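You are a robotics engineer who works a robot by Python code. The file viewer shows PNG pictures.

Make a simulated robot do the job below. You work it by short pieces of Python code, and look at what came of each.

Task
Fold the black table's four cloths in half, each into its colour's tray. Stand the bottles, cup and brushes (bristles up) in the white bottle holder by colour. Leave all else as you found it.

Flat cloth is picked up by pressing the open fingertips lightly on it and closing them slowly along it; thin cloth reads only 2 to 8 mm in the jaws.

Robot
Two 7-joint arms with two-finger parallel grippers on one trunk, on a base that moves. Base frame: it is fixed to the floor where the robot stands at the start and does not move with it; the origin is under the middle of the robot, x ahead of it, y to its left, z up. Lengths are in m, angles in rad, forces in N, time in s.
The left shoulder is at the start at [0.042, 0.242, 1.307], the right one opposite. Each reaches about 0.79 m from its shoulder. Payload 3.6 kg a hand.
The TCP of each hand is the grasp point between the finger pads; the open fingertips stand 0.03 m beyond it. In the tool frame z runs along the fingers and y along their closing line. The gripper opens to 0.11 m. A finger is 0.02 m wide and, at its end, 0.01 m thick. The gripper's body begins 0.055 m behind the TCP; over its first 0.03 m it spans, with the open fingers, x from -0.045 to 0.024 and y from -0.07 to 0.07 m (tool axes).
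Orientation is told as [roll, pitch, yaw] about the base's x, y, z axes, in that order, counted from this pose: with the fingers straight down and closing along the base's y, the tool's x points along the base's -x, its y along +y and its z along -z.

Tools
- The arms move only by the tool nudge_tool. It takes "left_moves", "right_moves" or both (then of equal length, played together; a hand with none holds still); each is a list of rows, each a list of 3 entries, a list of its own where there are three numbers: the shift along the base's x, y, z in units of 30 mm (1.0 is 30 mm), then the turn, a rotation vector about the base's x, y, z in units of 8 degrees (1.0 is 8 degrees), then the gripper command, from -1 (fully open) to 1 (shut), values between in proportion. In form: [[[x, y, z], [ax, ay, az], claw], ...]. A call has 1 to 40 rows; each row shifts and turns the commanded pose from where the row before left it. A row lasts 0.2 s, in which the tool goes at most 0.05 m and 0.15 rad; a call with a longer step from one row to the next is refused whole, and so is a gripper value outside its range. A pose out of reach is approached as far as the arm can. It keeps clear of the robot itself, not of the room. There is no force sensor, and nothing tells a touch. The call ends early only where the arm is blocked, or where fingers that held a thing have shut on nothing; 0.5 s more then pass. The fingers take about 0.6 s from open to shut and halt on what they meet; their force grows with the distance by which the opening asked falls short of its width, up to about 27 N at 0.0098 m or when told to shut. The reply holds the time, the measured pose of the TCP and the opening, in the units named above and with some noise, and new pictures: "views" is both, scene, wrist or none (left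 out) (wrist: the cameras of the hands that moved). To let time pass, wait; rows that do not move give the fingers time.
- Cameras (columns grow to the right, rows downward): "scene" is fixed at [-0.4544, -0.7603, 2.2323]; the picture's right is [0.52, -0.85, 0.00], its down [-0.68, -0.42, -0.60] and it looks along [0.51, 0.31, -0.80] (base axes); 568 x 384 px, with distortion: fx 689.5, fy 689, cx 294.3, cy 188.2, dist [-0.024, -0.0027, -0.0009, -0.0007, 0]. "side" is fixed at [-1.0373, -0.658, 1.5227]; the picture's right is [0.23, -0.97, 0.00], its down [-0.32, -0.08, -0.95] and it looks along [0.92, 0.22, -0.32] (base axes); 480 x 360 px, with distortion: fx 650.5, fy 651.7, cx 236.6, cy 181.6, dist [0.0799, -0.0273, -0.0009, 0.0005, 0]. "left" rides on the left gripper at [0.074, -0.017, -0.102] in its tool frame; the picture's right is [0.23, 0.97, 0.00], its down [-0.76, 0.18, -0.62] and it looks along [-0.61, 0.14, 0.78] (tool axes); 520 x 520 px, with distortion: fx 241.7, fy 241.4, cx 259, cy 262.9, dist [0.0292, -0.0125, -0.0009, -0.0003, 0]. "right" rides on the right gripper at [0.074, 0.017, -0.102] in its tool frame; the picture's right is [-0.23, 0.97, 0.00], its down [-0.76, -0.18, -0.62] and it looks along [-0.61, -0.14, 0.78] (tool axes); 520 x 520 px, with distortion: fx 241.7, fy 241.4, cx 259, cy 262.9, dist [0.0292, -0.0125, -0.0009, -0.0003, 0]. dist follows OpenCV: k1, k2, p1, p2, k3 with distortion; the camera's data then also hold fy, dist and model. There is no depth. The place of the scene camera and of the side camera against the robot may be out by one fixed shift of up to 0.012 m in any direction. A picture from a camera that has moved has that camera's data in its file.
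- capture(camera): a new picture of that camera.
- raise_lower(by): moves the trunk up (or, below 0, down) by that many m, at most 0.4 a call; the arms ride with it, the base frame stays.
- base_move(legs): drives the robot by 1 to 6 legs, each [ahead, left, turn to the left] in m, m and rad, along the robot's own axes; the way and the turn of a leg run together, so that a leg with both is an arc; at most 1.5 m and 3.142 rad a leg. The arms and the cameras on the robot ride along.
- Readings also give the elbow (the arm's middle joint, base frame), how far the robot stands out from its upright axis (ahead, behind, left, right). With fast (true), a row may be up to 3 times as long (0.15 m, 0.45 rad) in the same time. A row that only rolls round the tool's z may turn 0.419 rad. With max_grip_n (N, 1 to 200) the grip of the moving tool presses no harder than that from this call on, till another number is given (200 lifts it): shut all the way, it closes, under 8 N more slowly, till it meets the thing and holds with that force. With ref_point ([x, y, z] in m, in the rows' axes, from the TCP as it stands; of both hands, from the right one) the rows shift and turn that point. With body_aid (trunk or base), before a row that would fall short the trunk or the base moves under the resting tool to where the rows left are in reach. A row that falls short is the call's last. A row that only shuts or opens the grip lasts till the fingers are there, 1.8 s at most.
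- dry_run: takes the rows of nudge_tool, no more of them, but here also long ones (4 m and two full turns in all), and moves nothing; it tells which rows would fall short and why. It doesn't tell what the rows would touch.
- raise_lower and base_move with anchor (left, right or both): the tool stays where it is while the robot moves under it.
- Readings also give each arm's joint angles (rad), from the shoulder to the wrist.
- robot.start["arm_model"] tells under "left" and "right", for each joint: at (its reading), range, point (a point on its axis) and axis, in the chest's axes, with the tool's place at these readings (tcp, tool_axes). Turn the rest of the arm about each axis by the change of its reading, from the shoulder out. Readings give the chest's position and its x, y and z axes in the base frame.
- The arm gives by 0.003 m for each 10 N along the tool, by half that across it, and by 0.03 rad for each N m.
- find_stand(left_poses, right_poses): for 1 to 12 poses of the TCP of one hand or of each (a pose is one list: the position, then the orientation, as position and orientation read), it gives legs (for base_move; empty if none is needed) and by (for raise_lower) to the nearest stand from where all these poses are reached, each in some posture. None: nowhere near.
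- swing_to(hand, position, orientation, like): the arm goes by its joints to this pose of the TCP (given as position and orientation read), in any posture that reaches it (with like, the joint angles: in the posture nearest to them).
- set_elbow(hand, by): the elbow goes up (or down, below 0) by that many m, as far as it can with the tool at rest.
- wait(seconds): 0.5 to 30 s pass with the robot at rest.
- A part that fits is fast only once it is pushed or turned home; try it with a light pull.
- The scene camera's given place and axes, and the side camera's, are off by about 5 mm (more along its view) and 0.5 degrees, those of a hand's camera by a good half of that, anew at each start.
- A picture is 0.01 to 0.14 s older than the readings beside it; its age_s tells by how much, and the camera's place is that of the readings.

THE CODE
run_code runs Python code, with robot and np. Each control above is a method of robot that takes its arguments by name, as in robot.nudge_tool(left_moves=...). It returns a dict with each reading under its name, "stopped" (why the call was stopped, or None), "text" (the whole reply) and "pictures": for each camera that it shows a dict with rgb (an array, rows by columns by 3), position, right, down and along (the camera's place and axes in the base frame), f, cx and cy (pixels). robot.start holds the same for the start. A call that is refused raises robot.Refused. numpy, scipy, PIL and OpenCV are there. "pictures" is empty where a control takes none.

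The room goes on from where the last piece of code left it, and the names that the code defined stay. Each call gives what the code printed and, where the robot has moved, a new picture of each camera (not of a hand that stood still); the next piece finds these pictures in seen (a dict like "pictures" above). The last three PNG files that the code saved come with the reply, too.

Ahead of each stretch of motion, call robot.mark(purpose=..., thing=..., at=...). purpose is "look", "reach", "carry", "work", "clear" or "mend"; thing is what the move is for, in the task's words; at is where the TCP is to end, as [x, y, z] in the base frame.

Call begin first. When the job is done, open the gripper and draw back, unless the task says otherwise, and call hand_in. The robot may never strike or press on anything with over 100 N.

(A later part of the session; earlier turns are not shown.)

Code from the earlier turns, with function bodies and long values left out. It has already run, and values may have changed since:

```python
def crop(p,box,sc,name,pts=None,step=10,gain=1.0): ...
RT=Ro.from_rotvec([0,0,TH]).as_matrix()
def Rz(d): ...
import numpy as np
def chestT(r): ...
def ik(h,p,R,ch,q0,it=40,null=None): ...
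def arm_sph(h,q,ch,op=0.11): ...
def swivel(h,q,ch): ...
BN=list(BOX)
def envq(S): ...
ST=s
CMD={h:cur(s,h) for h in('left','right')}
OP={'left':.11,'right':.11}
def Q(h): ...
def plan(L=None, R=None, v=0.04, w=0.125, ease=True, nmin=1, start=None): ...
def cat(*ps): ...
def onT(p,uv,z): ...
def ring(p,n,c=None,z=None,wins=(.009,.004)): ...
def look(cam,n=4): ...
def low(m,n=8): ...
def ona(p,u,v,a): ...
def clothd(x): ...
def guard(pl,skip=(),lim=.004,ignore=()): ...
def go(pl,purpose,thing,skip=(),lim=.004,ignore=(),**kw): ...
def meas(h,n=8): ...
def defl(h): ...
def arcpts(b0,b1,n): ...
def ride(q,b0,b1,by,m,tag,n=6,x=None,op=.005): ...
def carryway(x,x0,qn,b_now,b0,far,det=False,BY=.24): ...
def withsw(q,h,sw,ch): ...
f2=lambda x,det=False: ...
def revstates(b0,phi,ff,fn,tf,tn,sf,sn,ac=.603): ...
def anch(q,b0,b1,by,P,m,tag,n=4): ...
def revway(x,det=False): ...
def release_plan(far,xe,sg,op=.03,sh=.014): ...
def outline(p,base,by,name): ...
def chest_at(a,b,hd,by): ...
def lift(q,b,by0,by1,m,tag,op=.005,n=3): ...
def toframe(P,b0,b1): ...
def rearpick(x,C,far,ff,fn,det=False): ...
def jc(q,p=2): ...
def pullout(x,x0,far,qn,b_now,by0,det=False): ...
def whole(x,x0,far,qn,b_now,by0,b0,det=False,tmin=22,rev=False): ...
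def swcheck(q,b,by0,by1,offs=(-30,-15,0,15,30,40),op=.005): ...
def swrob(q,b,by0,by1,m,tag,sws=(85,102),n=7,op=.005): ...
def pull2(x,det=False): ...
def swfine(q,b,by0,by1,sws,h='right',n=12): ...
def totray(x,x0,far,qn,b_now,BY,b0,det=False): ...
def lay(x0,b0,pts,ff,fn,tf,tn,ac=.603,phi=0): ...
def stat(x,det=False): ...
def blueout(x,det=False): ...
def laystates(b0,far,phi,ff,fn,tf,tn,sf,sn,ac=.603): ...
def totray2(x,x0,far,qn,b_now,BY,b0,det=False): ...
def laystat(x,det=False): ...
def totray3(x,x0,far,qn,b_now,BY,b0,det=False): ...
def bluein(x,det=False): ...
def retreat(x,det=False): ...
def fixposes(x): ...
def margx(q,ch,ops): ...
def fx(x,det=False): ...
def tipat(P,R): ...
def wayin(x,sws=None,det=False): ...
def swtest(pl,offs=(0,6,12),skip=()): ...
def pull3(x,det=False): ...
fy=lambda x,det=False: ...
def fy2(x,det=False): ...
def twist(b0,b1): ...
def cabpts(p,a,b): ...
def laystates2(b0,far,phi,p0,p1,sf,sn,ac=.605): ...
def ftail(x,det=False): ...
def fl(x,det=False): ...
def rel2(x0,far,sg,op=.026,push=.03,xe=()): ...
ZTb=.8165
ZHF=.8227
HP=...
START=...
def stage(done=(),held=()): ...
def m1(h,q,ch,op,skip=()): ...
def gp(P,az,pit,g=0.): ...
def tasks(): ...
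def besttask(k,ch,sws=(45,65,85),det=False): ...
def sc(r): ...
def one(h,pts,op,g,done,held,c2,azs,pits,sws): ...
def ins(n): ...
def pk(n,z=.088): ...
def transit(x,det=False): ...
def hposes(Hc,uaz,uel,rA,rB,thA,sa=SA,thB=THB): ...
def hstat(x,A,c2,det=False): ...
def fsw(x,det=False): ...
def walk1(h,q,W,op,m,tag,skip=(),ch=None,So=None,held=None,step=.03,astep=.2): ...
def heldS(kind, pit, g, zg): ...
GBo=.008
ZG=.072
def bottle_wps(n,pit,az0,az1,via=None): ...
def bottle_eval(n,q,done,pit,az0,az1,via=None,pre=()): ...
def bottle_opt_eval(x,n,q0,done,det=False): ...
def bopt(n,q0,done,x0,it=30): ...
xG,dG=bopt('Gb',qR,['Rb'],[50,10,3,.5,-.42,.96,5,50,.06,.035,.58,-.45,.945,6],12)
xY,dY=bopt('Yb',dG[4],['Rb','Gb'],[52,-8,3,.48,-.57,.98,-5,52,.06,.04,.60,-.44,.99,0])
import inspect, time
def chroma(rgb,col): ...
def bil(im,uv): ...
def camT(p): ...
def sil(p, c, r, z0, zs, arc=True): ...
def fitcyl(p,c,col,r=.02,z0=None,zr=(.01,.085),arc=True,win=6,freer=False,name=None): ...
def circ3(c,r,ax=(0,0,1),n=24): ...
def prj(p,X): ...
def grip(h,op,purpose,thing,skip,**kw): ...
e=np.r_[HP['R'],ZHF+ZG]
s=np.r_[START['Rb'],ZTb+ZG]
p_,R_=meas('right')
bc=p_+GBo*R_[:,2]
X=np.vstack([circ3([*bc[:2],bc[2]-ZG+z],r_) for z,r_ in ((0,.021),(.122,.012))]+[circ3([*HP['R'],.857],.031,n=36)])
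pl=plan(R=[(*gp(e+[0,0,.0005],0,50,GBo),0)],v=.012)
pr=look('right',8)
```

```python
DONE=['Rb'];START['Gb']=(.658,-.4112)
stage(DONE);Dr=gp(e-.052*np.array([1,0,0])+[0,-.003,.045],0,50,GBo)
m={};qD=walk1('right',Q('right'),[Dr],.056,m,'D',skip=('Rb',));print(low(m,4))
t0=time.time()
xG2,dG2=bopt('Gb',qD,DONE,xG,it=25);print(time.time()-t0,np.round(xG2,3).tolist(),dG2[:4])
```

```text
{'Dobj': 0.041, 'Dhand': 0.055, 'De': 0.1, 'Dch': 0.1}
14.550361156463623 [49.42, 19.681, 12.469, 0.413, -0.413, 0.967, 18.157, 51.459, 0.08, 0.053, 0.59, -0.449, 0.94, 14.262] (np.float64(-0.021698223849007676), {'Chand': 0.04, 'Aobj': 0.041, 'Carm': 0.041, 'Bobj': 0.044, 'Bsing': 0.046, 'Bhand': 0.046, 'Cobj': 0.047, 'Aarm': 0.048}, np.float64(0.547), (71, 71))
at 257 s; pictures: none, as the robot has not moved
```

```python
stage(DONE)
p,R=CMD['right'][:2]
pl=cat({'right':[(p,R,.056)]*2},plan(R=[(*Dr,.058)],v=.035,start={'right':(p,R,.056)}))
r=go(pl,'clear','red bottle',skip=('Rb',))
pr=look('right',8);crop(pr,(120,0,520,340),2.4,'r.png',step=20)
print(fitcyl(pr,START['Gb'],'G',r=.021),START['Gb'])
for n in 'YG':print(n,HP[n],ring(pr,n))
```

```text
N 6 [('r:holder', (0.0179, 1)), ('r:bb#t', (0.0321, 3)), ('r:gb#t', (0.0385, 5)), ('r:ik', (0.0496, 1)), ('r:jm', (0.0693, 1)), ('r:shelf', (0.0748, 5))] {'right': [0.29, 0.33, -0.99, 1.76, 0.04, -1.64, -1.33]}
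t 258.7 stopped None base [ 0.016 -0.335 14.747] chest z 1.369 pitch 2.0
  left [ 0.363  -0.0087  1.1523] dcmd [-0.  -0.1  0.1] 0.000 op 0.0445 q [ 1.16  1.13 -1.21  2.15  1.71 -1.4  -2.56] sw 81 tfyellow 55 0.064
  right [ 0.4617 -0.3382  0.945 ] dcmd [-0.1  0.2  0.2] 0.006 op 0.0585 q [ 0.29  0.33 -0.99  1.76  0.04 -1.63 -1.33] sw 56 holder 24 0.062
(array([ 0.6586, -0.4116]), 0.021, 0.34, 41) (0.658, -0.4112)
Y (0.5207, -0.4099) (array([ 0.5212, -0.4102,  0.857 ]), np.float64(0.031048295816161434), 55)
G (0.5214, -0.485) (array([ 0.5217, -0.4851,  0.857 ]), np.float64(0.03128183946164443), 72)
at 259 s; pictures: scene, right, side, r.png
```

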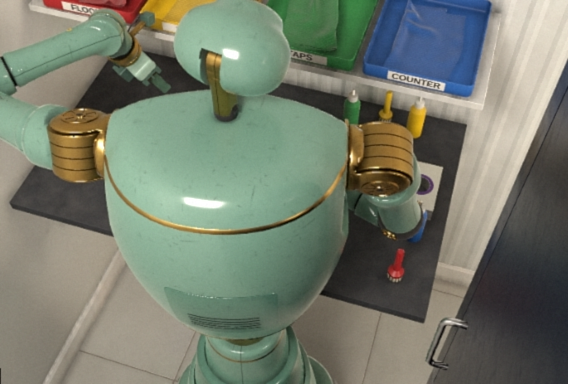

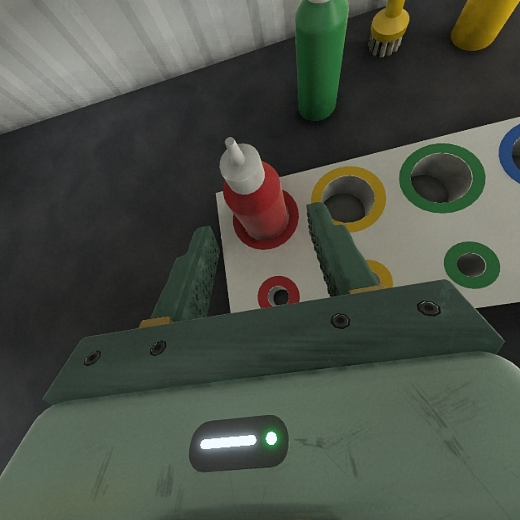

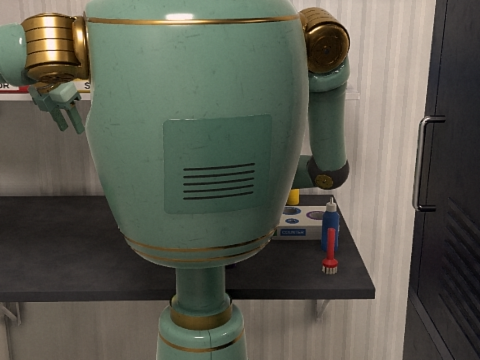

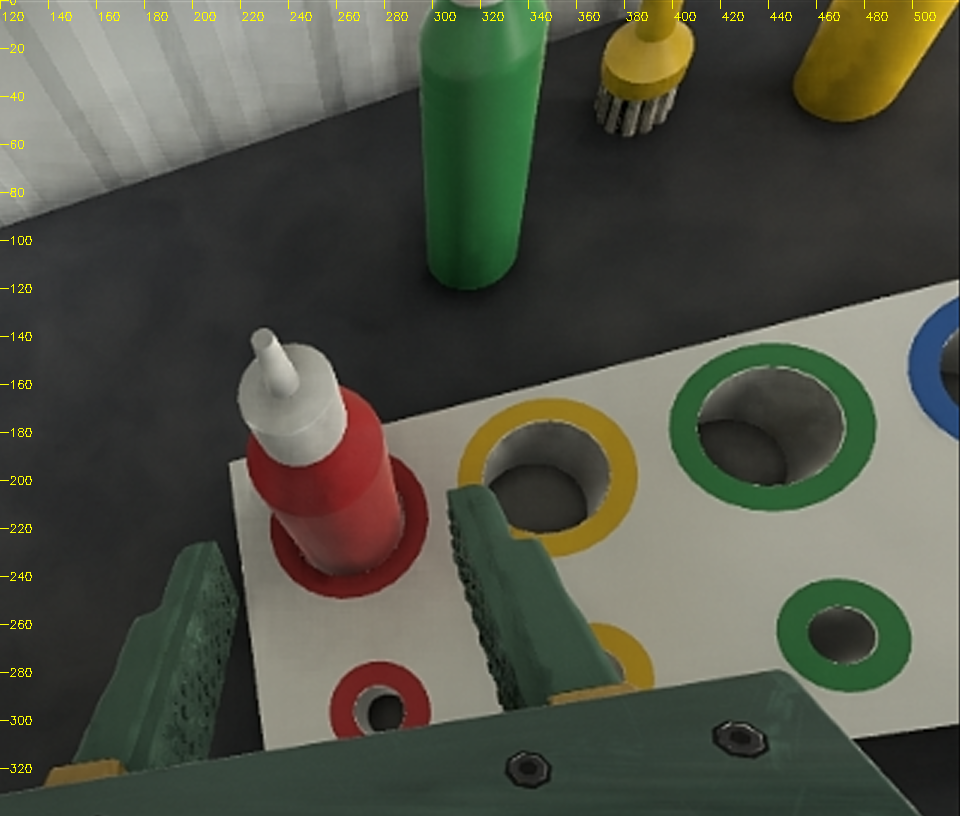

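```python
def ringr(p,c,col,rr):
    C=chroma(p['rgb'],col);out=[]
    for t in np.linspace(0,2*np.pi,36,endpoint=False):
        rs=np.arange(rr[0],rr[1],.0001);U=prj(p,np.c_[c[0]+rs*np.cos(t),c[1]+rs*np.sin(t),np.full(len(rs),.857)]);s=bil(C,U);h=(s[:8].mean()+s[-8:].mean())/2;out.append(rs[np.argmax(s>h)])
    return np.mean(out).round(5),np.std(out).round(5)
print(ringr(pr,(.5217,-.4851),'G',(.018,.027)),ringr(pr,ring(pr,'g')[0],'G',(.005,.014)))
START['Gb']=(.658,-.4108);HP['G']=(.5217,-.485);HP['Y']=(.5213,-.4102)
W=bottle_opt_eval(xG2,'Gb',Q('right'),DONE,True)[-1];stage(DONE)
pl=plan(R=[(*W[0],.062),(*W[1],.062),(*W[2],.062,.6)])
print([np.round(x[0],3).tolist() for x in pl['right']])
m={};q=Q('right');walk1('right',q,pl['right'][:-3],.062,m,'A');print(low(m,4))
r=go(pl,'reach','green bottle',skip=('Gb',),lim=.02)
pr=look('right',8);print(defl('right'))
X=np.vstack([circ3([*START['Gb'],ZTb+z],r_) for z,r_ in ((0,.0205),(.09,.0205),(.122,.012),(.142,.003))])
crop(pr,(180,160,330,310),6,'r.png',pts=prj(pr,X))
```

```text
(np.float64(0.02244), np.float64(0.00012)) (np.float64(0.00949), np.float64(7e-05))
[[0.447, -0.352, 0.951], [0.425, -0.378, 0.961], [0.41, -0.404, 0.97], [0.408, -0.417, 0.972], [0.43, -0.425, 0.97], [0.47, -0.432, 0.965], [0.516, -0.436, 0.959], [0.558, -0.439, 0.951], [0.585, -0.44, 0.944], [0.606, -0.437, 0.935], [0.624, -0.432, 0.924], [0.639, -0.425, 0.911], [0.649, -0.417, 0.9], [0.652, -0.413, 0.894]]
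{'Aobj': 0.015, 'Aarm': 0.048, 'Ajm': 0.052, 'Ahand': 0.055}
N 14 [('r:Rb', (0.0329, 0)), ('r:bb#t', (0.0337, 0)), ('r:gb#t', (0.0347, 0)), ('r:jm', (0.0348, 3)), ('r:Rb#c', (0.0367, 0)), ('r:holder', (0.0435, 13))] {'right': [0.73, 0.49, -1.19, 1.06, 0.23, -0.56, -1.9]}
t 261.9 stopped None base [ 0.016 -0.335 14.747] chest z 1.368 pitch 2.0
  left [ 0.3632 -0.0087  1.1524] dcmd [ 0.2 -0.1  0.2] 0.000 op 0.0445 q [ 1.16  1.13 -1.21  2.15  1.71 -1.4  -2.56] sw 81 tfyellow 55 0.065
  right [ 0.652  -0.4124  0.8939] dcmd [-0.2  0.4  0.2] 0.007 op 0.0616 q [ 0.74  0.5  -1.21  1.07  0.22 -0.55 -1.87] sw 72 holder 37 0.044
(array([-0.016 ,  0.5966,  0.2109]), array([ 5.6494, -1.7762,  0.2136]))
at 262 s; pictures: scene, right, side, r.png
```

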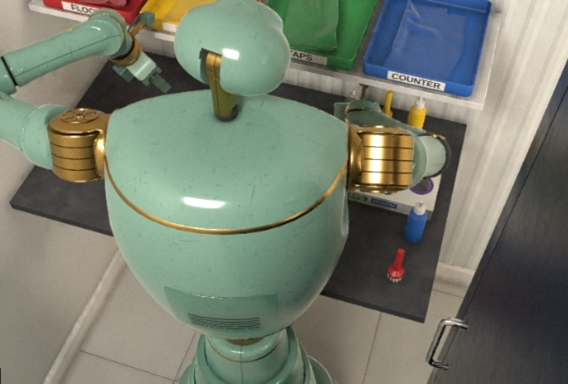

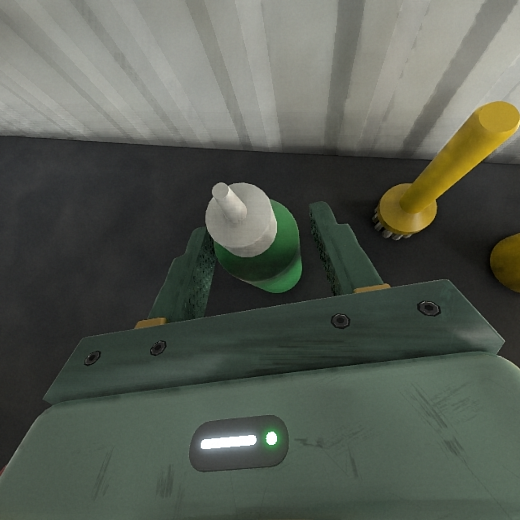

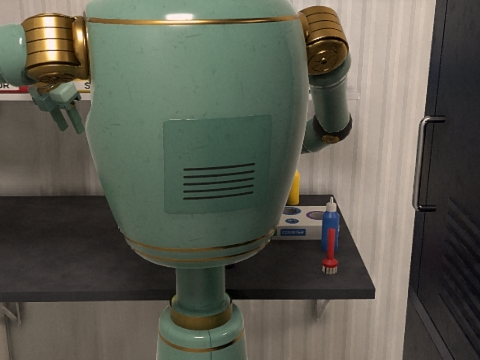

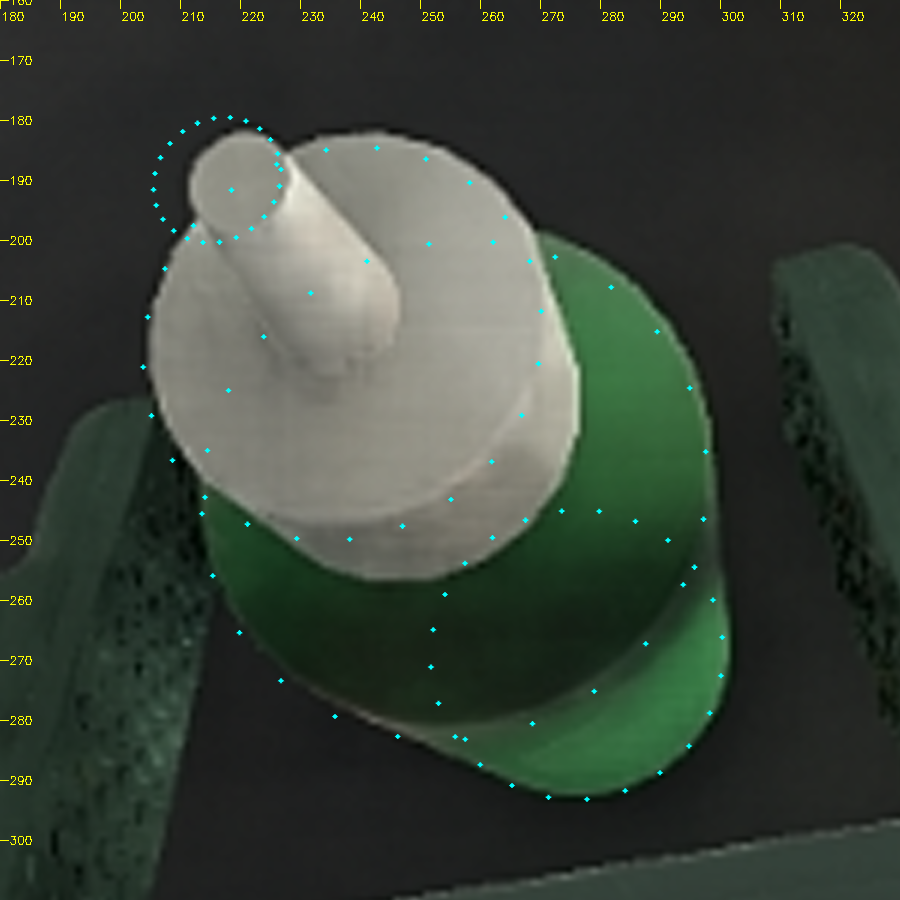

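```python
pr_yb=pr
r=grip('right',0,'reach','green bottle',('Gb',),max_grip_n=12)
stage(DONE,['Gb']);pit=xG2[0];e=np.r_[HP['G'],ZHF+ZG];s=np.r_[START['Gb'],ZTb+ZG]
pl=plan(R=[(*gp(s+[-.011,-.006,.043],19,pit,GBo),0),(*gp([.585,-.452,e[2]+.055],14.5,pit,GBo),0),(*gp(e+[0,0,.043],12.5,pit,GBo),0)],v=.033)
print([np.round(x[0]+GBo*x[1][:,2]-[0,0,ZG],3).tolist() for x in pl['right']])
m={};walk1('right',Q('right'),pl['right'],.042,m,'C',held=heldS('bottle',pit,GBo,ZG));print(low(m,5))
if abs(ST['right']['opening'] if False else 0)==0: r=go(pl,'carry','green bottle',lim=.02)
pr=look('right',8);print(defl('right'))
def ovl(n,hole,pr):
    p_,R_=meas('right');bc=p_+GBo*R_[:,2]
    X=np.vstack([circ3([*bc[:2],bc[2]-ZG],.021),circ3([*HP[hole],.857],.0312,n=36)])
    crop(pr,(220,240,330,320),8,'r.png',pts=prj(pr,X));crop(pr,(220,240,330,320),8,'r2.png')
ovl('Gb','G',pr)
for n in 'YB':
    try:print(n,HP[n],ring(pr,n))
    except Exception as ex:print(n,ex)
```

```text
N 1 [('r:Rb', (0.036, 0)), ('r:Rb#c', (0.0419, 0)), ('r:holder', (0.0435, 0)), ('r:ik', (0.0493, 0)), ('r:Rb#t', (0.0499, 0)), ('r:shelf', (0.0535, 0))] {'right': [0.74, 0.5, -1.21, 1.06, 0.23, -0.56, -1.87]}
t 263.5 stopped None base [ 0.016 -0.335 14.747] chest z 1.368 pitch 1.9
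  left [ 0.3628 -0.0086  1.1524] dcmd [-0.2 -0.1  0.2] 0.000 op 0.0445 q [ 1.16  1.13 -1.21  2.15  1.71 -1.4  -2.56] sw 81 tfyellow 55 0.065
  right [ 0.6527 -0.4132  0.8938] dcmd [ 0.4 -0.3  0.1] 0.004 op 0.0417 q [ 0.74  0.5  -1.21  1.06  0.22 -0.55 -1.87] sw 72 holder 37 0.044
[[0.657, -0.411, 0.831], [0.65, -0.415, 0.854], [0.635, -0.424, 0.867], [0.607, -0.44, 0.876], [0.579, -0.455, 0.878], [0.553, -0.469, 0.875], [0.532, -0.48, 0.87], [0.522, -0.485, 0.866]]
{'Carm': 0.033, 'Cobj': 0.047, 'Csing': 0.051, 'Chand': 0.06, 'Cheld': 0.07}
N 8 [('r:shelf', (0.0384, 2)), ('r:Rb', (0.0394, 0)), ('r:Rb#c', (0.0417, 0)), ('r:ik', (0.0489, 3)), ('r:Rb#t', (0.0497, 0)), ('r:tfblue', (0.0551, 2))] {'right': [0.38, 0.89, -1.08, 1.86, 0.14, -1.06, -1.47]}
t 265.5 stopped None base [ 0.016 -0.335 14.747] chest z 1.368 pitch 2.0
  left [ 0.363  -0.0088  1.1524] dcmd [-0.  -0.2  0.2] 0.000 op 0.0445 q [ 1.16  1.13 -1.21  2.15  1.71 -1.4  -2.56] sw 81 tfyellow 55 0.065
  right [ 0.5154 -0.4859  0.9436] dcmd [-0.4  0.4  0.7] 0.005 op 0.0417 q [ 0.39  0.9  -1.08  1.87  0.13 -1.06 -1.46] sw 73 holder 24 0.061
(array([-0.01  ,  0.4114,  0.8013]), array([ 3.2421, -4.041 ,  3.7611]))
Y (0.5213, -0.4102) (array([ 0.5231, -0.4114,  0.857 ]), np.float64(0.031099493800521717), 35)
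B (0.5219, -0.5602) (array([ 0.5235, -0.5604,  0.857 ]), np.float64(0.03133965377907531), 33)
at 265 s; pictures: scene, right, side, r.png, r2.png
```

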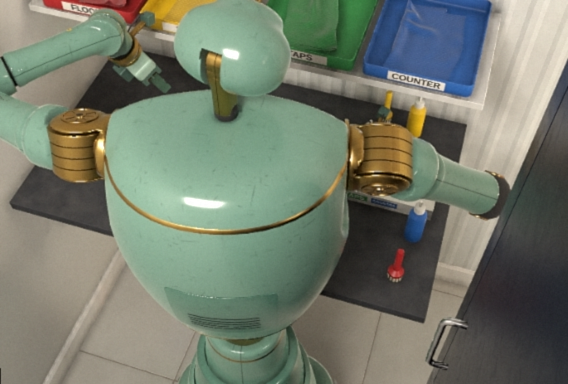

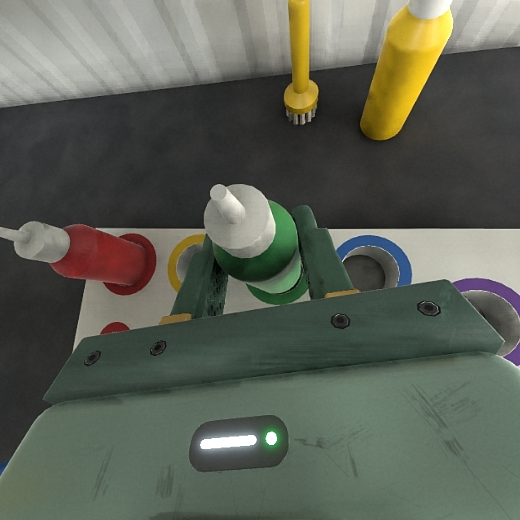

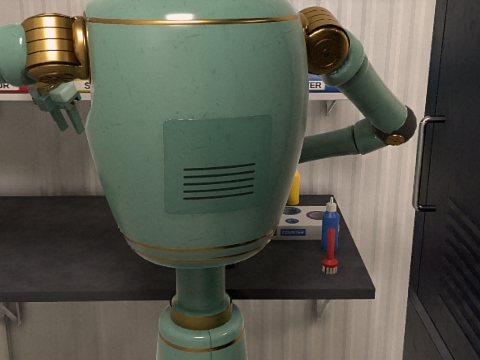

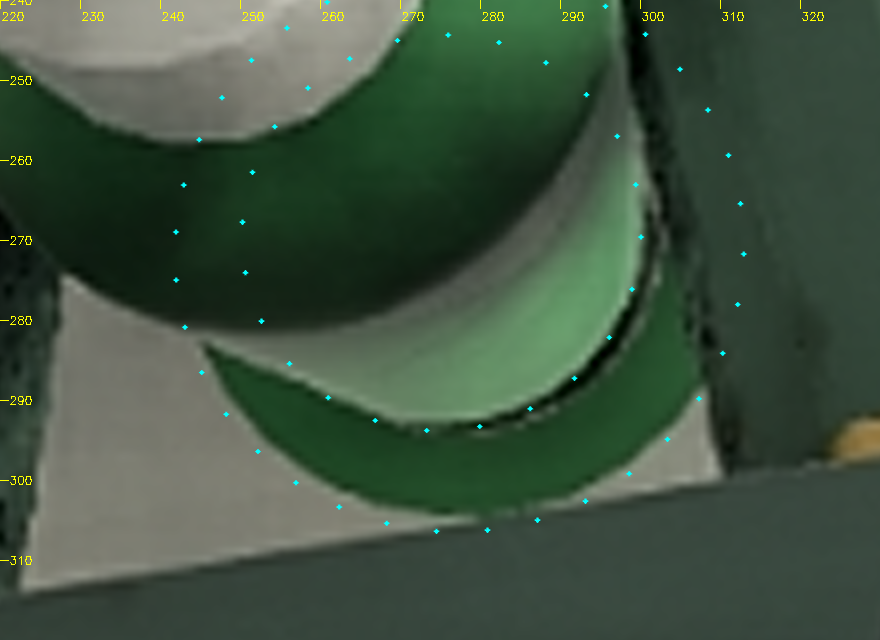

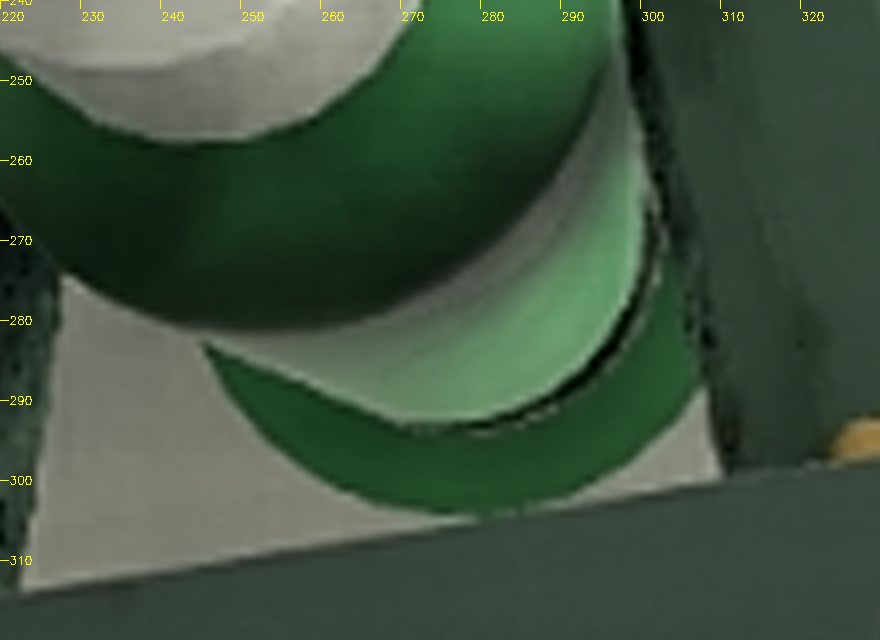

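```python
print('Yb',fitcyl(pr,START['Yb'],'Y',r=.021),START['Yb'])
print('yb',fitcyl(pr,START['yb'],'Y',r=.0078,zr=(.045,.1),arc=False,name='yb.png'),fitcyl(pr_yb,START['yb'],'Y',r=.0078,zr=(.045,.1),arc=False,name='yb2.png'),START['yb'])
e=np.r_[.5232,-.4862,ZHF+ZG]
pl=plan(R=[(*gp(e+[0,0,.039],12.5,pit,GBo),0),(*gp(e+[0,0,.0003],12.5,pit,GBo),0)],v=.012)
print([np.round(x[0]+GBo*x[1][:,2]-[0,0,ZG],4).tolist() for x in pl['right']])
r=go(pl,'carry','green bottle')
pr=look('right',8);print(defl('right'))
crop(pr,(180,160,340,320),6,'r2.png')
```

```text
Yb (array([ 0.6916, -0.5829]), 0.021, 0.31, 41) (0.688, -0.58)
yb (array([ 0.7156, -0.4977]), 0.0078, 0.28, 27) (array([ 0.7113, -0.496 ]), 0.0078, 0.55, 28) (0.713, -0.495)
[[0.5232, -0.4862, 0.8622], [0.5232, -0.4862, 0.8548], [0.5232, -0.4862, 0.8453], [0.5232, -0.4862, 0.8354], [0.5232, -0.4862, 0.8272], [0.5232, -0.4862, 0.823]]
N 6 [('r:holder', (0.0176, 5)), ('r:ik', (0.05, 5)), ('r:jm', (0.0664, 0)), ('r:gb#t', (0.0682, 5)), ('r:Bb#t', (0.0758, 5)), ('r:shelf', (0.0771, 0))] {'right': [0.36, 0.83, -1.1, 1.71, 0.01, -0.95, -1.43]}
t 267.1 stopped None base [ 0.016 -0.335 14.747] chest z 1.369 pitch 2.0
  left [ 0.363  -0.0087  1.1524] dcmd [-0.  -0.1  0.2] 0.000 op 0.0445 q [ 1.16  1.13 -1.21  2.15  1.71 -1.4  -2.56] sw 81 tfyellow 55 0.065
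  right [ 0.5178 -0.4872  0.9007] dcmd [0.5 0.3 0.5] 0.006 op 0.0413 q [ 0.36  0.83 -1.1   1.71  0.   -0.95 -1.43] sw 72 holder 24 0.018
(array([0.5731, 0.4164, 0.7096]), array([ 1.3358, -6.0539,  3.4644]))
at 267 s; pictures: scene, right, side, yb.png, yb2.png, r2.png
```

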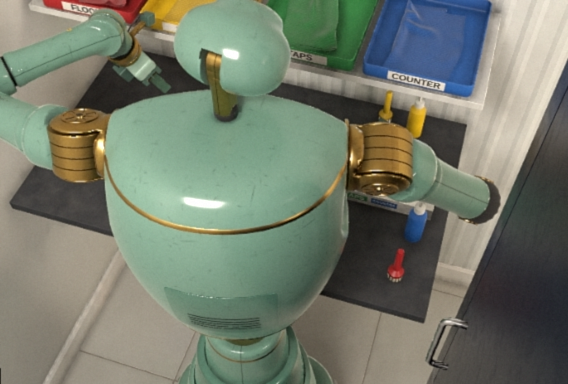

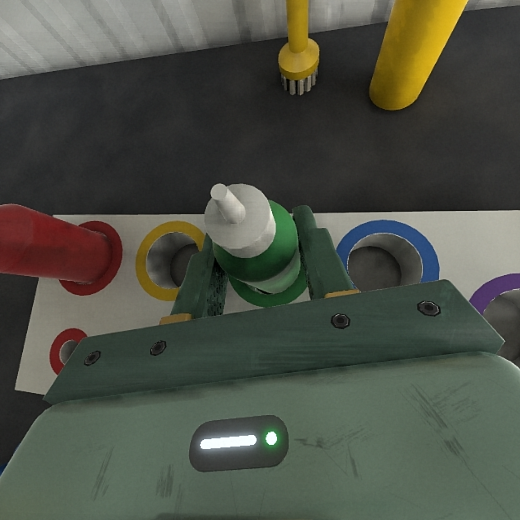

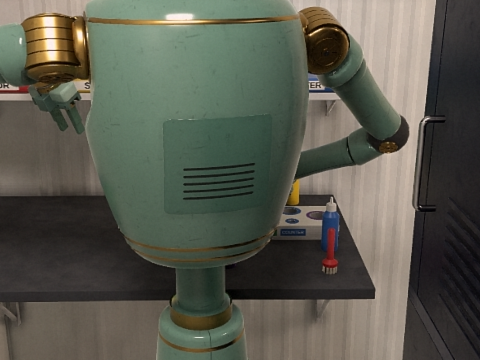

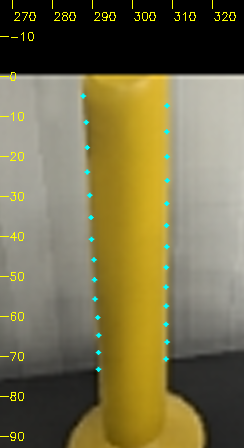

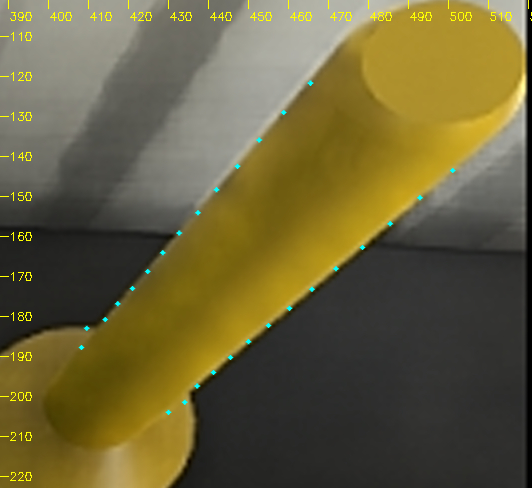

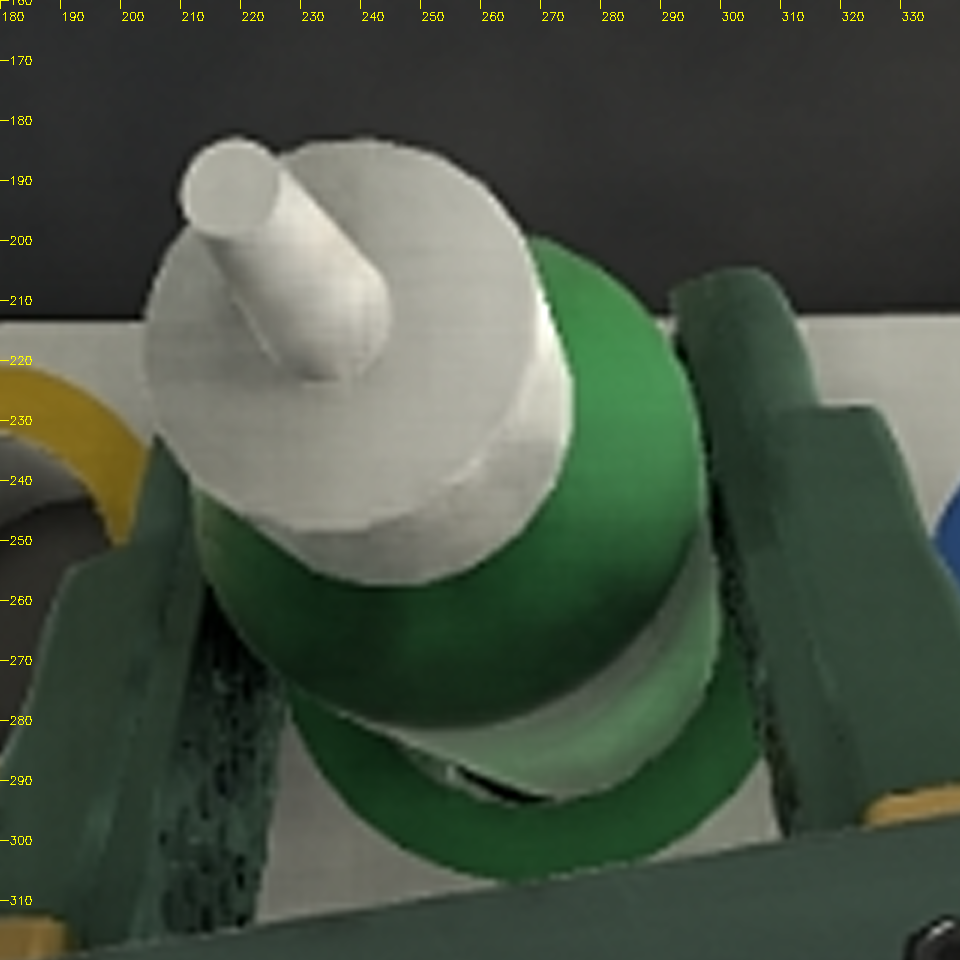

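```python
DONE=['Rb','Gb'];START['Yb']=(.6905,-.582);START['yb']=(.712,-.4965);HP['G']=(.5228,-.4858);HP['Y']=(.5222,-.4108);HP['B']=(.5232,-.5604)
print(fitcyl(pr,START['Yb'],'Y',r=.021))
for n in 'YB':print(n,ring(pr,n))
stage(DONE);Dr=gp(e-.055*(Rz(12.5)@[1,0,0])+[0,-.003,.045],11,51,GBo)
m={};qD=walk1('right',Q('right'),[Dr],.056,m,'D',skip=('Gb',));print(low(m,4),np.degrees(swivel('right',qD,chestT(ST))))
t0=time.time()
xY2,dY2=bopt('Yb',qD,DONE,xY,it=50);print(time.time()-t0,np.round(xY2,3).tolist(),dY2[:4])
```

```text
(array([ 0.692 , -0.5829]), 0.021, 0.26, 34)
Y (array([ 0.5231, -0.4113,  0.857 ]), np.float64(0.030936696954827887), 49)
B (array([ 0.5234, -0.5602,  0.857 ]), np.float64(0.03135608375310209), 35)
{'Dhand': 0.056, 'Dobj': 0.071, 'Djm': 0.075, 'Dsing': 0.092} 73.24464594930836
37.541680335998535 [59.334, -0.182, -2.925, 0.469, -0.556, 0.965, 2.472, 58.462, 0.089, 0.063, 0.625, -0.425, 0.987, -5.541] (np.float64(-0.006159302287414903), {'Dobj': 0.023, 'Cobj': 0.025, 'Chand': 0.029, 'Bhand': 0.03, 'Carm': 0.03, 'Bobj': 0.03, 'Aobj': 0.031, 'Cheld': 0.032}, np.float64(0.632), (64, 65))
at 267 s; pictures: none, as the robot has not moved
```

```python
stage(DONE)
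p,R=CMD['right'][:2]
pl=cat({'right':[(p,R,.056)]*2},plan(R=[(*Dr,.058)],v=.035,start={'right':(p,R,.056)}))
r=go(pl,'clear','green bottle',skip=('Gb',))
pr=look('right',8);crop(pr,(0,0,520,340),2,'r.png',step=20)
print(fitcyl(pr,START['Yb'],'Y',r=.021),START['Yb'])
for n in 'YBP':print(n,HP[n],ring(pr,n))
W=bottle_opt_eval(xY2,'Yb',Q('right'),DONE,True)[-1];stage(DONE)
pl=plan(R=[(*W[0],.062),(*W[1],.062),(*W[2],.062,.6)])
print([np.round(x[0],3).tolist() for x in pl['right']]);guard(pl,skip=('Yb',))
```

```text
N 6 [('r:holder', (0.0176, 1)), ('r:ik', (0.0494, 0)), ('r:jm', (0.0501, 5)), ('r:gb#t', (0.0624, 4)), ('r:Bb#t', (0.0654, 5)), ('r:Bb#c', (0.0661, 5))] {'right': [0.22, 0.96, -1.05, 2.01, -0.0, -1.16, -1.32]}
t 268.9 stopped None base [ 0.016 -0.335 14.747] chest z 1.368 pitch 2.0
  left [ 0.363  -0.0087  1.1523] dcmd [-0.  -0.1  0.1] 0.000 op 0.0445 q [ 1.16  1.13 -1.21  2.15  1.71 -1.4  -2.56] sw 81 tfyellow 55 0.064
  right [ 0.4635 -0.5022  0.9447] dcmd [ 0.1  0.1 -0. ] 0.006 op 0.0585 q [ 0.22  0.96 -1.04  2.01 -0.   -1.16 -1.32] sw 73 holder 24 0.062
(array([ 0.6927, -0.5826]), 0.021, 0.26, 37) (0.6905, -0.582)
Y (0.5222, -0.4108) (array([ 0.5228, -0.4114,  0.857 ]), np.float64(0.030938481684867267), 61)
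B (0.5232, -0.5604) (array([ 0.5239, -0.5604,  0.857 ]), np.float64(0.031234189639698918), 47)
P (0.4877, -0.636) (array([ 0.4893, -0.6359,  0.857 ]), np.float64(0.03354526048585033), 63)
[[0.463, -0.518, 0.953], [0.462, -0.545, 0.966], [0.466, -0.562, 0.969], [0.499, -0.572, 0.966], [0.547, -0.578, 0.962], [0.588, -0.582, 0.956], [0.613, -0.582, 0.95], [0.635, -0.582, 0.94], [0.654, -0.582, 0.928], [0.67, -0.582, 0.913], [0.68, -0.582, 0.9], [0.684, -0.582, 0.893]]
N 12 [('r:brB0', (0.024, 9)), ('r:Gb', (0.0242, 0)), ('r:Gb#c', (0.0249, 6)), ('r:Gb#t', (0.0288, 5)), ('r:Bb#t', (0.03, 2)), ('r:yb#t', (0.0341, 11))] {'right': [0.59, 0.63, -1.01, 0.95, -0.32, -0.51, -1.31]}
at 269 s; pictures: scene, right, side, r.png
```

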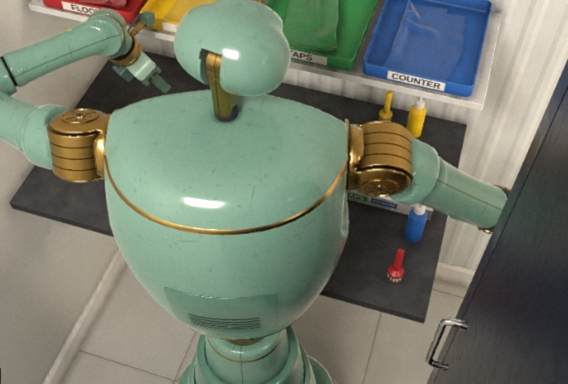

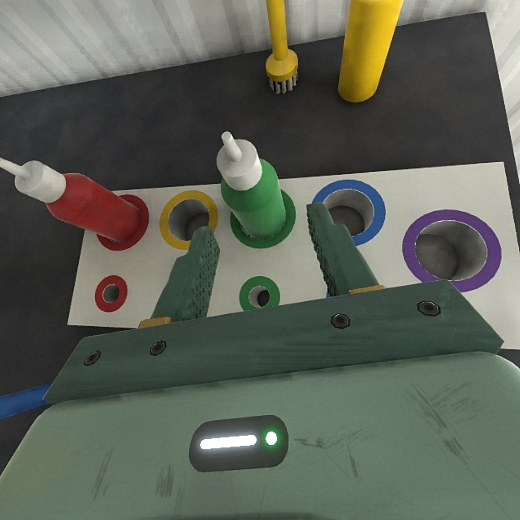

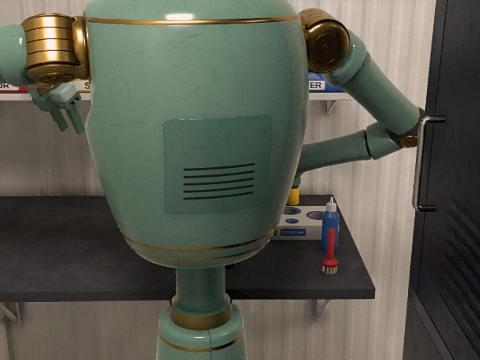

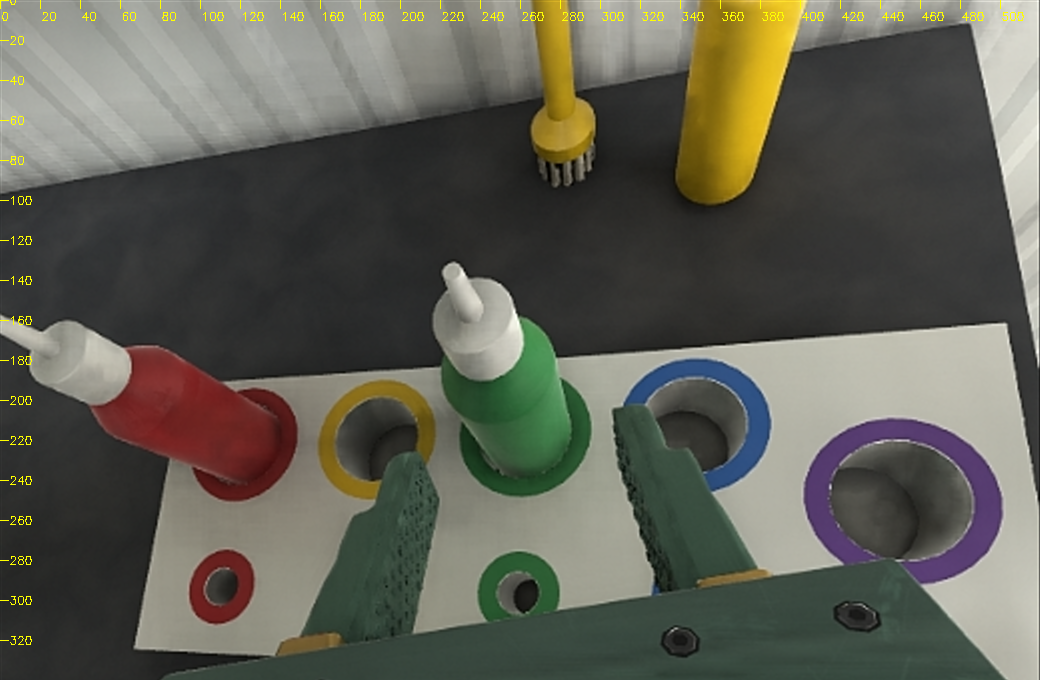

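```python
print(BN)
for k in ['BOX','BX','BB','ENV','BOXES']:
    if k in globals():print(k,globals()[k])
q=Q('right');ch=chestT(ST)
S=arm_sph('right',q,ch,.06);print(S[:11].round(3))
for x in pl['right']:
    q,_=ik('right',x[0],x[1],ch,q);S=arm_sph('right',q,ch,.06);D=envq(S);i,j=np.unravel_index(D.argmin(),D.shape);print(S[4].round(3),BN[j],i,D.min().round(3),round(np.degrees(swivel('right',q,ch))))
ps=look('scene');crop(ps,(380,100,568,330),4,'s.png')
```

```text
['table', 'shelf', 'back', 'lwall', 'cab', 'handle', 'holder', 'tfred', 'tlred', 'trred', 'tbred', 'tfyellow', 'tlyellow', 'tryellow', 'tbyellow', 'tfgreen', 'tlgreen', 'trgreen', 'tbgreen', 'tfblue', 'tlblue', 'trblue', 'tbblue', 'brA0', 'brB0', 'brA1', 'brB1']
BOX {'table': ((0.15, -0.718, 0.785), (0.76, 0.342, 0.8165)), 'shelf': ((0.452, -0.718, 1.176), (0.76, 0.342, 1.201)), 'back': ((0.758, -2, 0), (2, 2, 3)), 'lwall': ((-2, 0.342, 0), (2, 2, 3)), 'cab': ((-1.2, -2, 0), (0.032, -0.753, 2.2)), 'handle': ((-0.11, -0.77, 1.09), (-0.06, -0.712, 1.28)), 'holder': ((0.413, -0.675, 0.8), (0.557, -0.286, 0.857)), 'tfred': ((0.461, 0.079, 1.19), (0.466, 0.311, 1.235)), 'tlred': ((0.461, 0.306, 1.19), (0.75, 0.311, 1.235)), 'trred': ((0.461, 0.079, 1.19), (0.75, 0.084, 1.235)), 'tbred': ((0.744, 0.079, 1.19), (0.75, 0.311, 1.235)), 'tfyellow': ((0.461, -0.17400000000000002, 1.19), (0.466, 0.058, 1.235)), 'tlyellow': ((0.461, 0.053, 1.19), (0.75, 0.058, 1.235)), 'tryellow': ((0.461, -0.17400000000000002, 1.19), (0.75, -0.169, 1.235)), 'tbyellow': ((0.744, -0.17400000000000002, 1.19), (0.75, 0.058, 1.235)), 'tfgreen': ((0.461, -0.43, 1.19), (0.466, -0.198, 1.235)), 'tlgreen': ((0.461, -0.203, 1.19), (0.75, -0.198, 1.235)), 'trgreen': ((0.461, -0.43, 1.19), (0.75, -0.425, 1.235)), 'tbgreen': ((0.744, -0.43, 1.19),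 (0.75, -0.198, 1.235)), 'tfblue': ((0.461, -0.6869999999999999, 1.19), (0.466, -0.45499999999999996, 1.235)), 'tlblue': ((0.461, -0.45999999999999996, 1.19), (0.75, -0.45499999999999996, 1.235)), 'trblue': ((0.461, -0.6869999999999999, 1.19), (0.75, -0.6819999999999999, 1.235)), 'tbblue': ((0.744, -0.6869999999999999, 1.19), (0.75, -0.45499999999999996, 1.235)), 'brA0': ((0.52, -0.68, 1.13), (0.76, -0.64, 1.18)), 'brB0': ((0.64, -0.68, 1.05), (0.76, -0.64, 1.18)), 'brA1': ((0.52, 0.26499999999999996, 1.13), (0.76, 0.305, 1.18)), 'brB1': ((0.64, 0.26499999999999996, 1.05), (0.76, 0.305, 1.18))}
[[ 0.108 -0.559  1.368  0.07 ]
 [ 0.137 -0.631  1.315  0.055]
 [ 0.164 -0.68   1.268  0.048]
 [ 0.191 -0.73   1.221  0.044]
 [ 0.218 -0.779  1.174  0.05 ]
 [ 0.239 -0.743  1.149  0.042]
 [ 0.26  -0.708  1.124  0.04 ]
 [ 0.274 -0.664  1.109  0.038]
 [ 0.289 -0.619  1.094  0.038]
 [ 0.303 -0.575  1.079  0.038]
 [ 0.318 -0.531  1.064  0.053]]
[ 0.213 -0.788  1.182  0.05 ] shelf 55 0.069 73
[ 0.203 -0.801  1.194  0.05 ] shelf 55 0.063 74
[ 0.199 -0.805  1.196  0.05 ] shelf 55 0.063 73
[ 0.21  -0.8    1.196  0.05 ] shelf 55 0.057 73
[ 0.229 -0.787  1.19   0.05 ] brA0 55 0.04 71
[ 0.247 -0.77   1.183  0.05 ] brA0 55 0.036 70
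[ 0.259 -0.756  1.177  0.05 ] brA0 55 0.042 69
[ 0.271 -0.741  1.172  0.05 ] brB0 55 0.049 68
[ 0.282 -0.723  1.166  0.05 ] brB0 55 0.033 67
[ 0.291 -0.704  1.159  0.05 ] brB0 55 0.024 66
[ 0.297 -0.686  1.153  0.05 ] brB0 55 0.024 65
[ 0.3   -0.678  1.15   0.05 ] brB0 55 0.027 64
at 269 s; pictures: s.png
```

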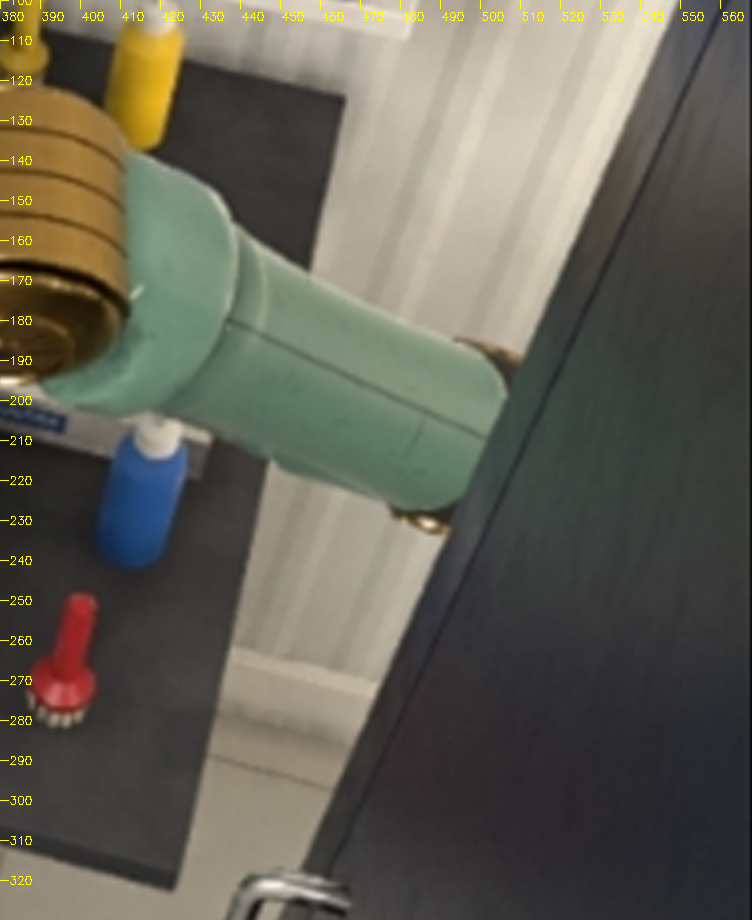

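```python
print(onT(ps,(465,296),0),onT(ps,(434,289),0),ona(ps,(540,20),.758),ona(ps,(500,150),.758))
bmin=onT(ps,(465,296),0)[1]
if bmin<-.95:
    START['Yb']=(.691,-.582)
    W=bottle_opt_eval(xY2,'Yb',Q('right'),DONE,True)[-1];stage(DONE)
    pl=plan(R=[(*W[0],.062),(*W[1],.062),(*W[2],.062,.6)],v=.036)
    r=go(pl,'reach','yellow bottle',skip=('Yb',),lim=.018)
    pr=look('right',8);print(defl('right'))
    X=np.vstack([circ3([*START['Yb'],ZTb+z],r_) for z,r_ in ((0,.0205),(.09,.0205),(.122,.012),(.142,.003))])
    crop(pr,(160,130,330,310),5,'r.png',pts=prj(pr,X))
```

```text
Traceback (most recent call last):
  File "code212", line 2, in <module>
    print(onT(ps,(465,296),0),onT(ps,(434,289),0),ona(ps,(540,20),.758),ona(ps,(500,150),.758))
                                                  ~~~^^^^^^^^^^^^^^^^^^
TypeError: ona() missing 1 required positional argument: 'a'
at 269 s; pictures: none, as the robot has not moved
```

```python
print(onT(ps,(465,296),0),onT(ps,(434,289),0),ona(ps,540,20,.758),ona(ps,500,150,.758))
bmin=np.ravel(onT(ps,(465,296),0))[1]
if bmin<-.95:
    START['Yb']=(.691,-.582)
    W=bottle_opt_eval(xY2,'Yb',Q('right'),DONE,True)[-1];stage(DONE)
    pl=plan(R=[(*W[0],.062),(*W[1],.062),(*W[2],.062,.6)],v=.036)
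    r=go(pl,'reach','yellow bottle',skip=('Yb',),lim=.018)
    pr=look('right',8);print(defl('right'))
    X=np.vstack([circ3([*START['Yb'],ZTb+z],r_) for z,r_ in ((0,.0205),(.09,.0205),(.122,.012),(.142,.003))])
    crop(pr,(160,130,330,310),5,'r.png',pts=prj(pr,X))
```

```text
[[ 0.7181 -0.8948  0.    ]] [[ 0.7121 -0.7813  0.    ]] [ 0.758  -0.8049  1.209 ] [ 0.758  -0.8268  0.754 ]
at 269 s; pictures: none, as the robot has not moved
```

```python
c_=[]
for k,v in list(globals().items()):
    if isinstance(v,dict) and 'rgb' in v and 'position' in v and v['rgb'].shape[0]==520:
        o=camT(v);res=[]
        for X in ([.2,-.86,0],[.2,-.86,.6],[.2,-.86,1.15]):
            u=prj(v,X)[0];front=(RT@np.array(X)-v['position'])@np.array(v['along'])>0;res.append(bool(front and 0<u[0]<520 and 0<u[1]<320))
        if any(res):c_.append((k,o.round(2).tolist(),res))
for x in c_:print(x)
```

```text
('L0', [0.32, -0.12, 1.2], [True, False, False])
('R0', [-0.04, -0.56, 1.13], [True, True, False])
('L1', [0.32, -0.12, 1.2], [True, False, False])
('R1', [-0.03, -0.57, 1.13], [True, True, False])
('R2', [0.07, -0.54, 1.07], [False, True, False])
('R4', [0.26, -0.38, 1.09], [True, True, False])
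('L5', [0.28, -0.16, 1.2], [False, True, False])
('R5', [0.3, -0.43, 1.09], [True, False, False])
('L6', [0.27, 0.11, 0.97], [True, True, False])
('R6', [0.3, -0.43, 1.09], [True, False, False])
('L8', [0.28, 0.11, 0.92], [True, True, False])
('L9', [0.28, 0.11, 1.16], [True, True, False])
('R10', [0.58, -0.0, 1.52], [True, False, False])
('L0c', [0.31, -0.12, 1.2], [True, False, False])
('R11', [0.7, 0.05, 1.33], [True, False, False])
('R11g', [0.7, 0.05, 1.33], [True, False, False])
('L20', [0.48, -0.38, 1.53], [True, True, False])
('R20', [0.2, -0.52, 1.46], [False, True, False])
('L23', [0.59, -0.36, 1.49], [True, False, False])
('R23', [0.26, -0.4, 1.41], [True, False, False])
('L26', [0.6, -0.27, 1.48], [True, True, False])
('R26', [0.26, -0.4, 1.41], [True, False, False])
('L29', [0.57, -0.29, 1.49], [True, False, False])
('R29', [0.25, -0.34, 1.41], [True, False, False])
('L31', [0.55, 0.1, 0.98], [True, True, False])
('pl_', [0.55, 0.1, 0.98], [True, True, False])
('a_', [0.3, 0.04, 1.11], [True, False, False])
('L32', [0.55, 0.09, 0.93], [True, True, False])
('L33', [0.3, 0.04, 1.46], [True, True, False])
('L34', [0.18, 0.07, 1.46], [True, True, False])
('R34', [0.37, -0.23, 1.45], [True, False, False])
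('R37', [0.57, -0.25, 1.49], [True, False, False])
('L38', [0.43, 0.03, 1.35], [True, True, False])
('R38', [0.65, -0.1, 1.33], [True, False, False])
('L39', [0.43, 0.03, 1.31], [True, True, False])
('L40', [0.43, 0.07, 1.31], [True, True, False])
('L41', [0.43, 0.07, 1.31], [True, True, False])
('L42', [0.43, 0.07, 1.31], [True, True, False])
('L43', [0.43, 0.07, 1.31], [True, True, False])
('L44', [0.43, 0.08, 1.31], [True, True, False])
('L45', [0.34, 0.03, 1.45], [True, True, False])
('R45', [0.51, -0.26, 1.46], [True, False, False])
('R46', [0.36, -0.32, 1.49], [True, False, False])
('L46', [0.29, 0.04, 1.49], [True, False, False])
('R47', [0.36, -0.32, 1.12], [True, False, False])
('L53', [0.63, -0.55, 1.55], [True, True, False])
('L54', [0.69, -0.53, 1.49], [True, False, False])
('L55', [0.69, -0.46, 1.36], [True, False, False])
('L56', [0.69, -0.46, 1.5], [True, True, False])
('R57', [0.26, -0.5, 1.42], [True, True, False])
('L57', [0.5, -0.4, 1.45], [True, True, False])
('pr0', [0.61, -0.34, 1.02], [False, True, False])
at 269 s; pictures: none, as the robot has not moved
```

```python
for k in ('R1','L20','L33'):
    v=globals()[k];X=np.array([[.2,-.86,z] for z in np.arange(0,1.3,.1)]);crop(v,(0,0,520,340),1.8,k+'.png',pts=np.clip(prj(v,X),-50,900),gain=1.4)
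```

```text
at 269 s; pictures: R1.png, L20.png, L33.png
```

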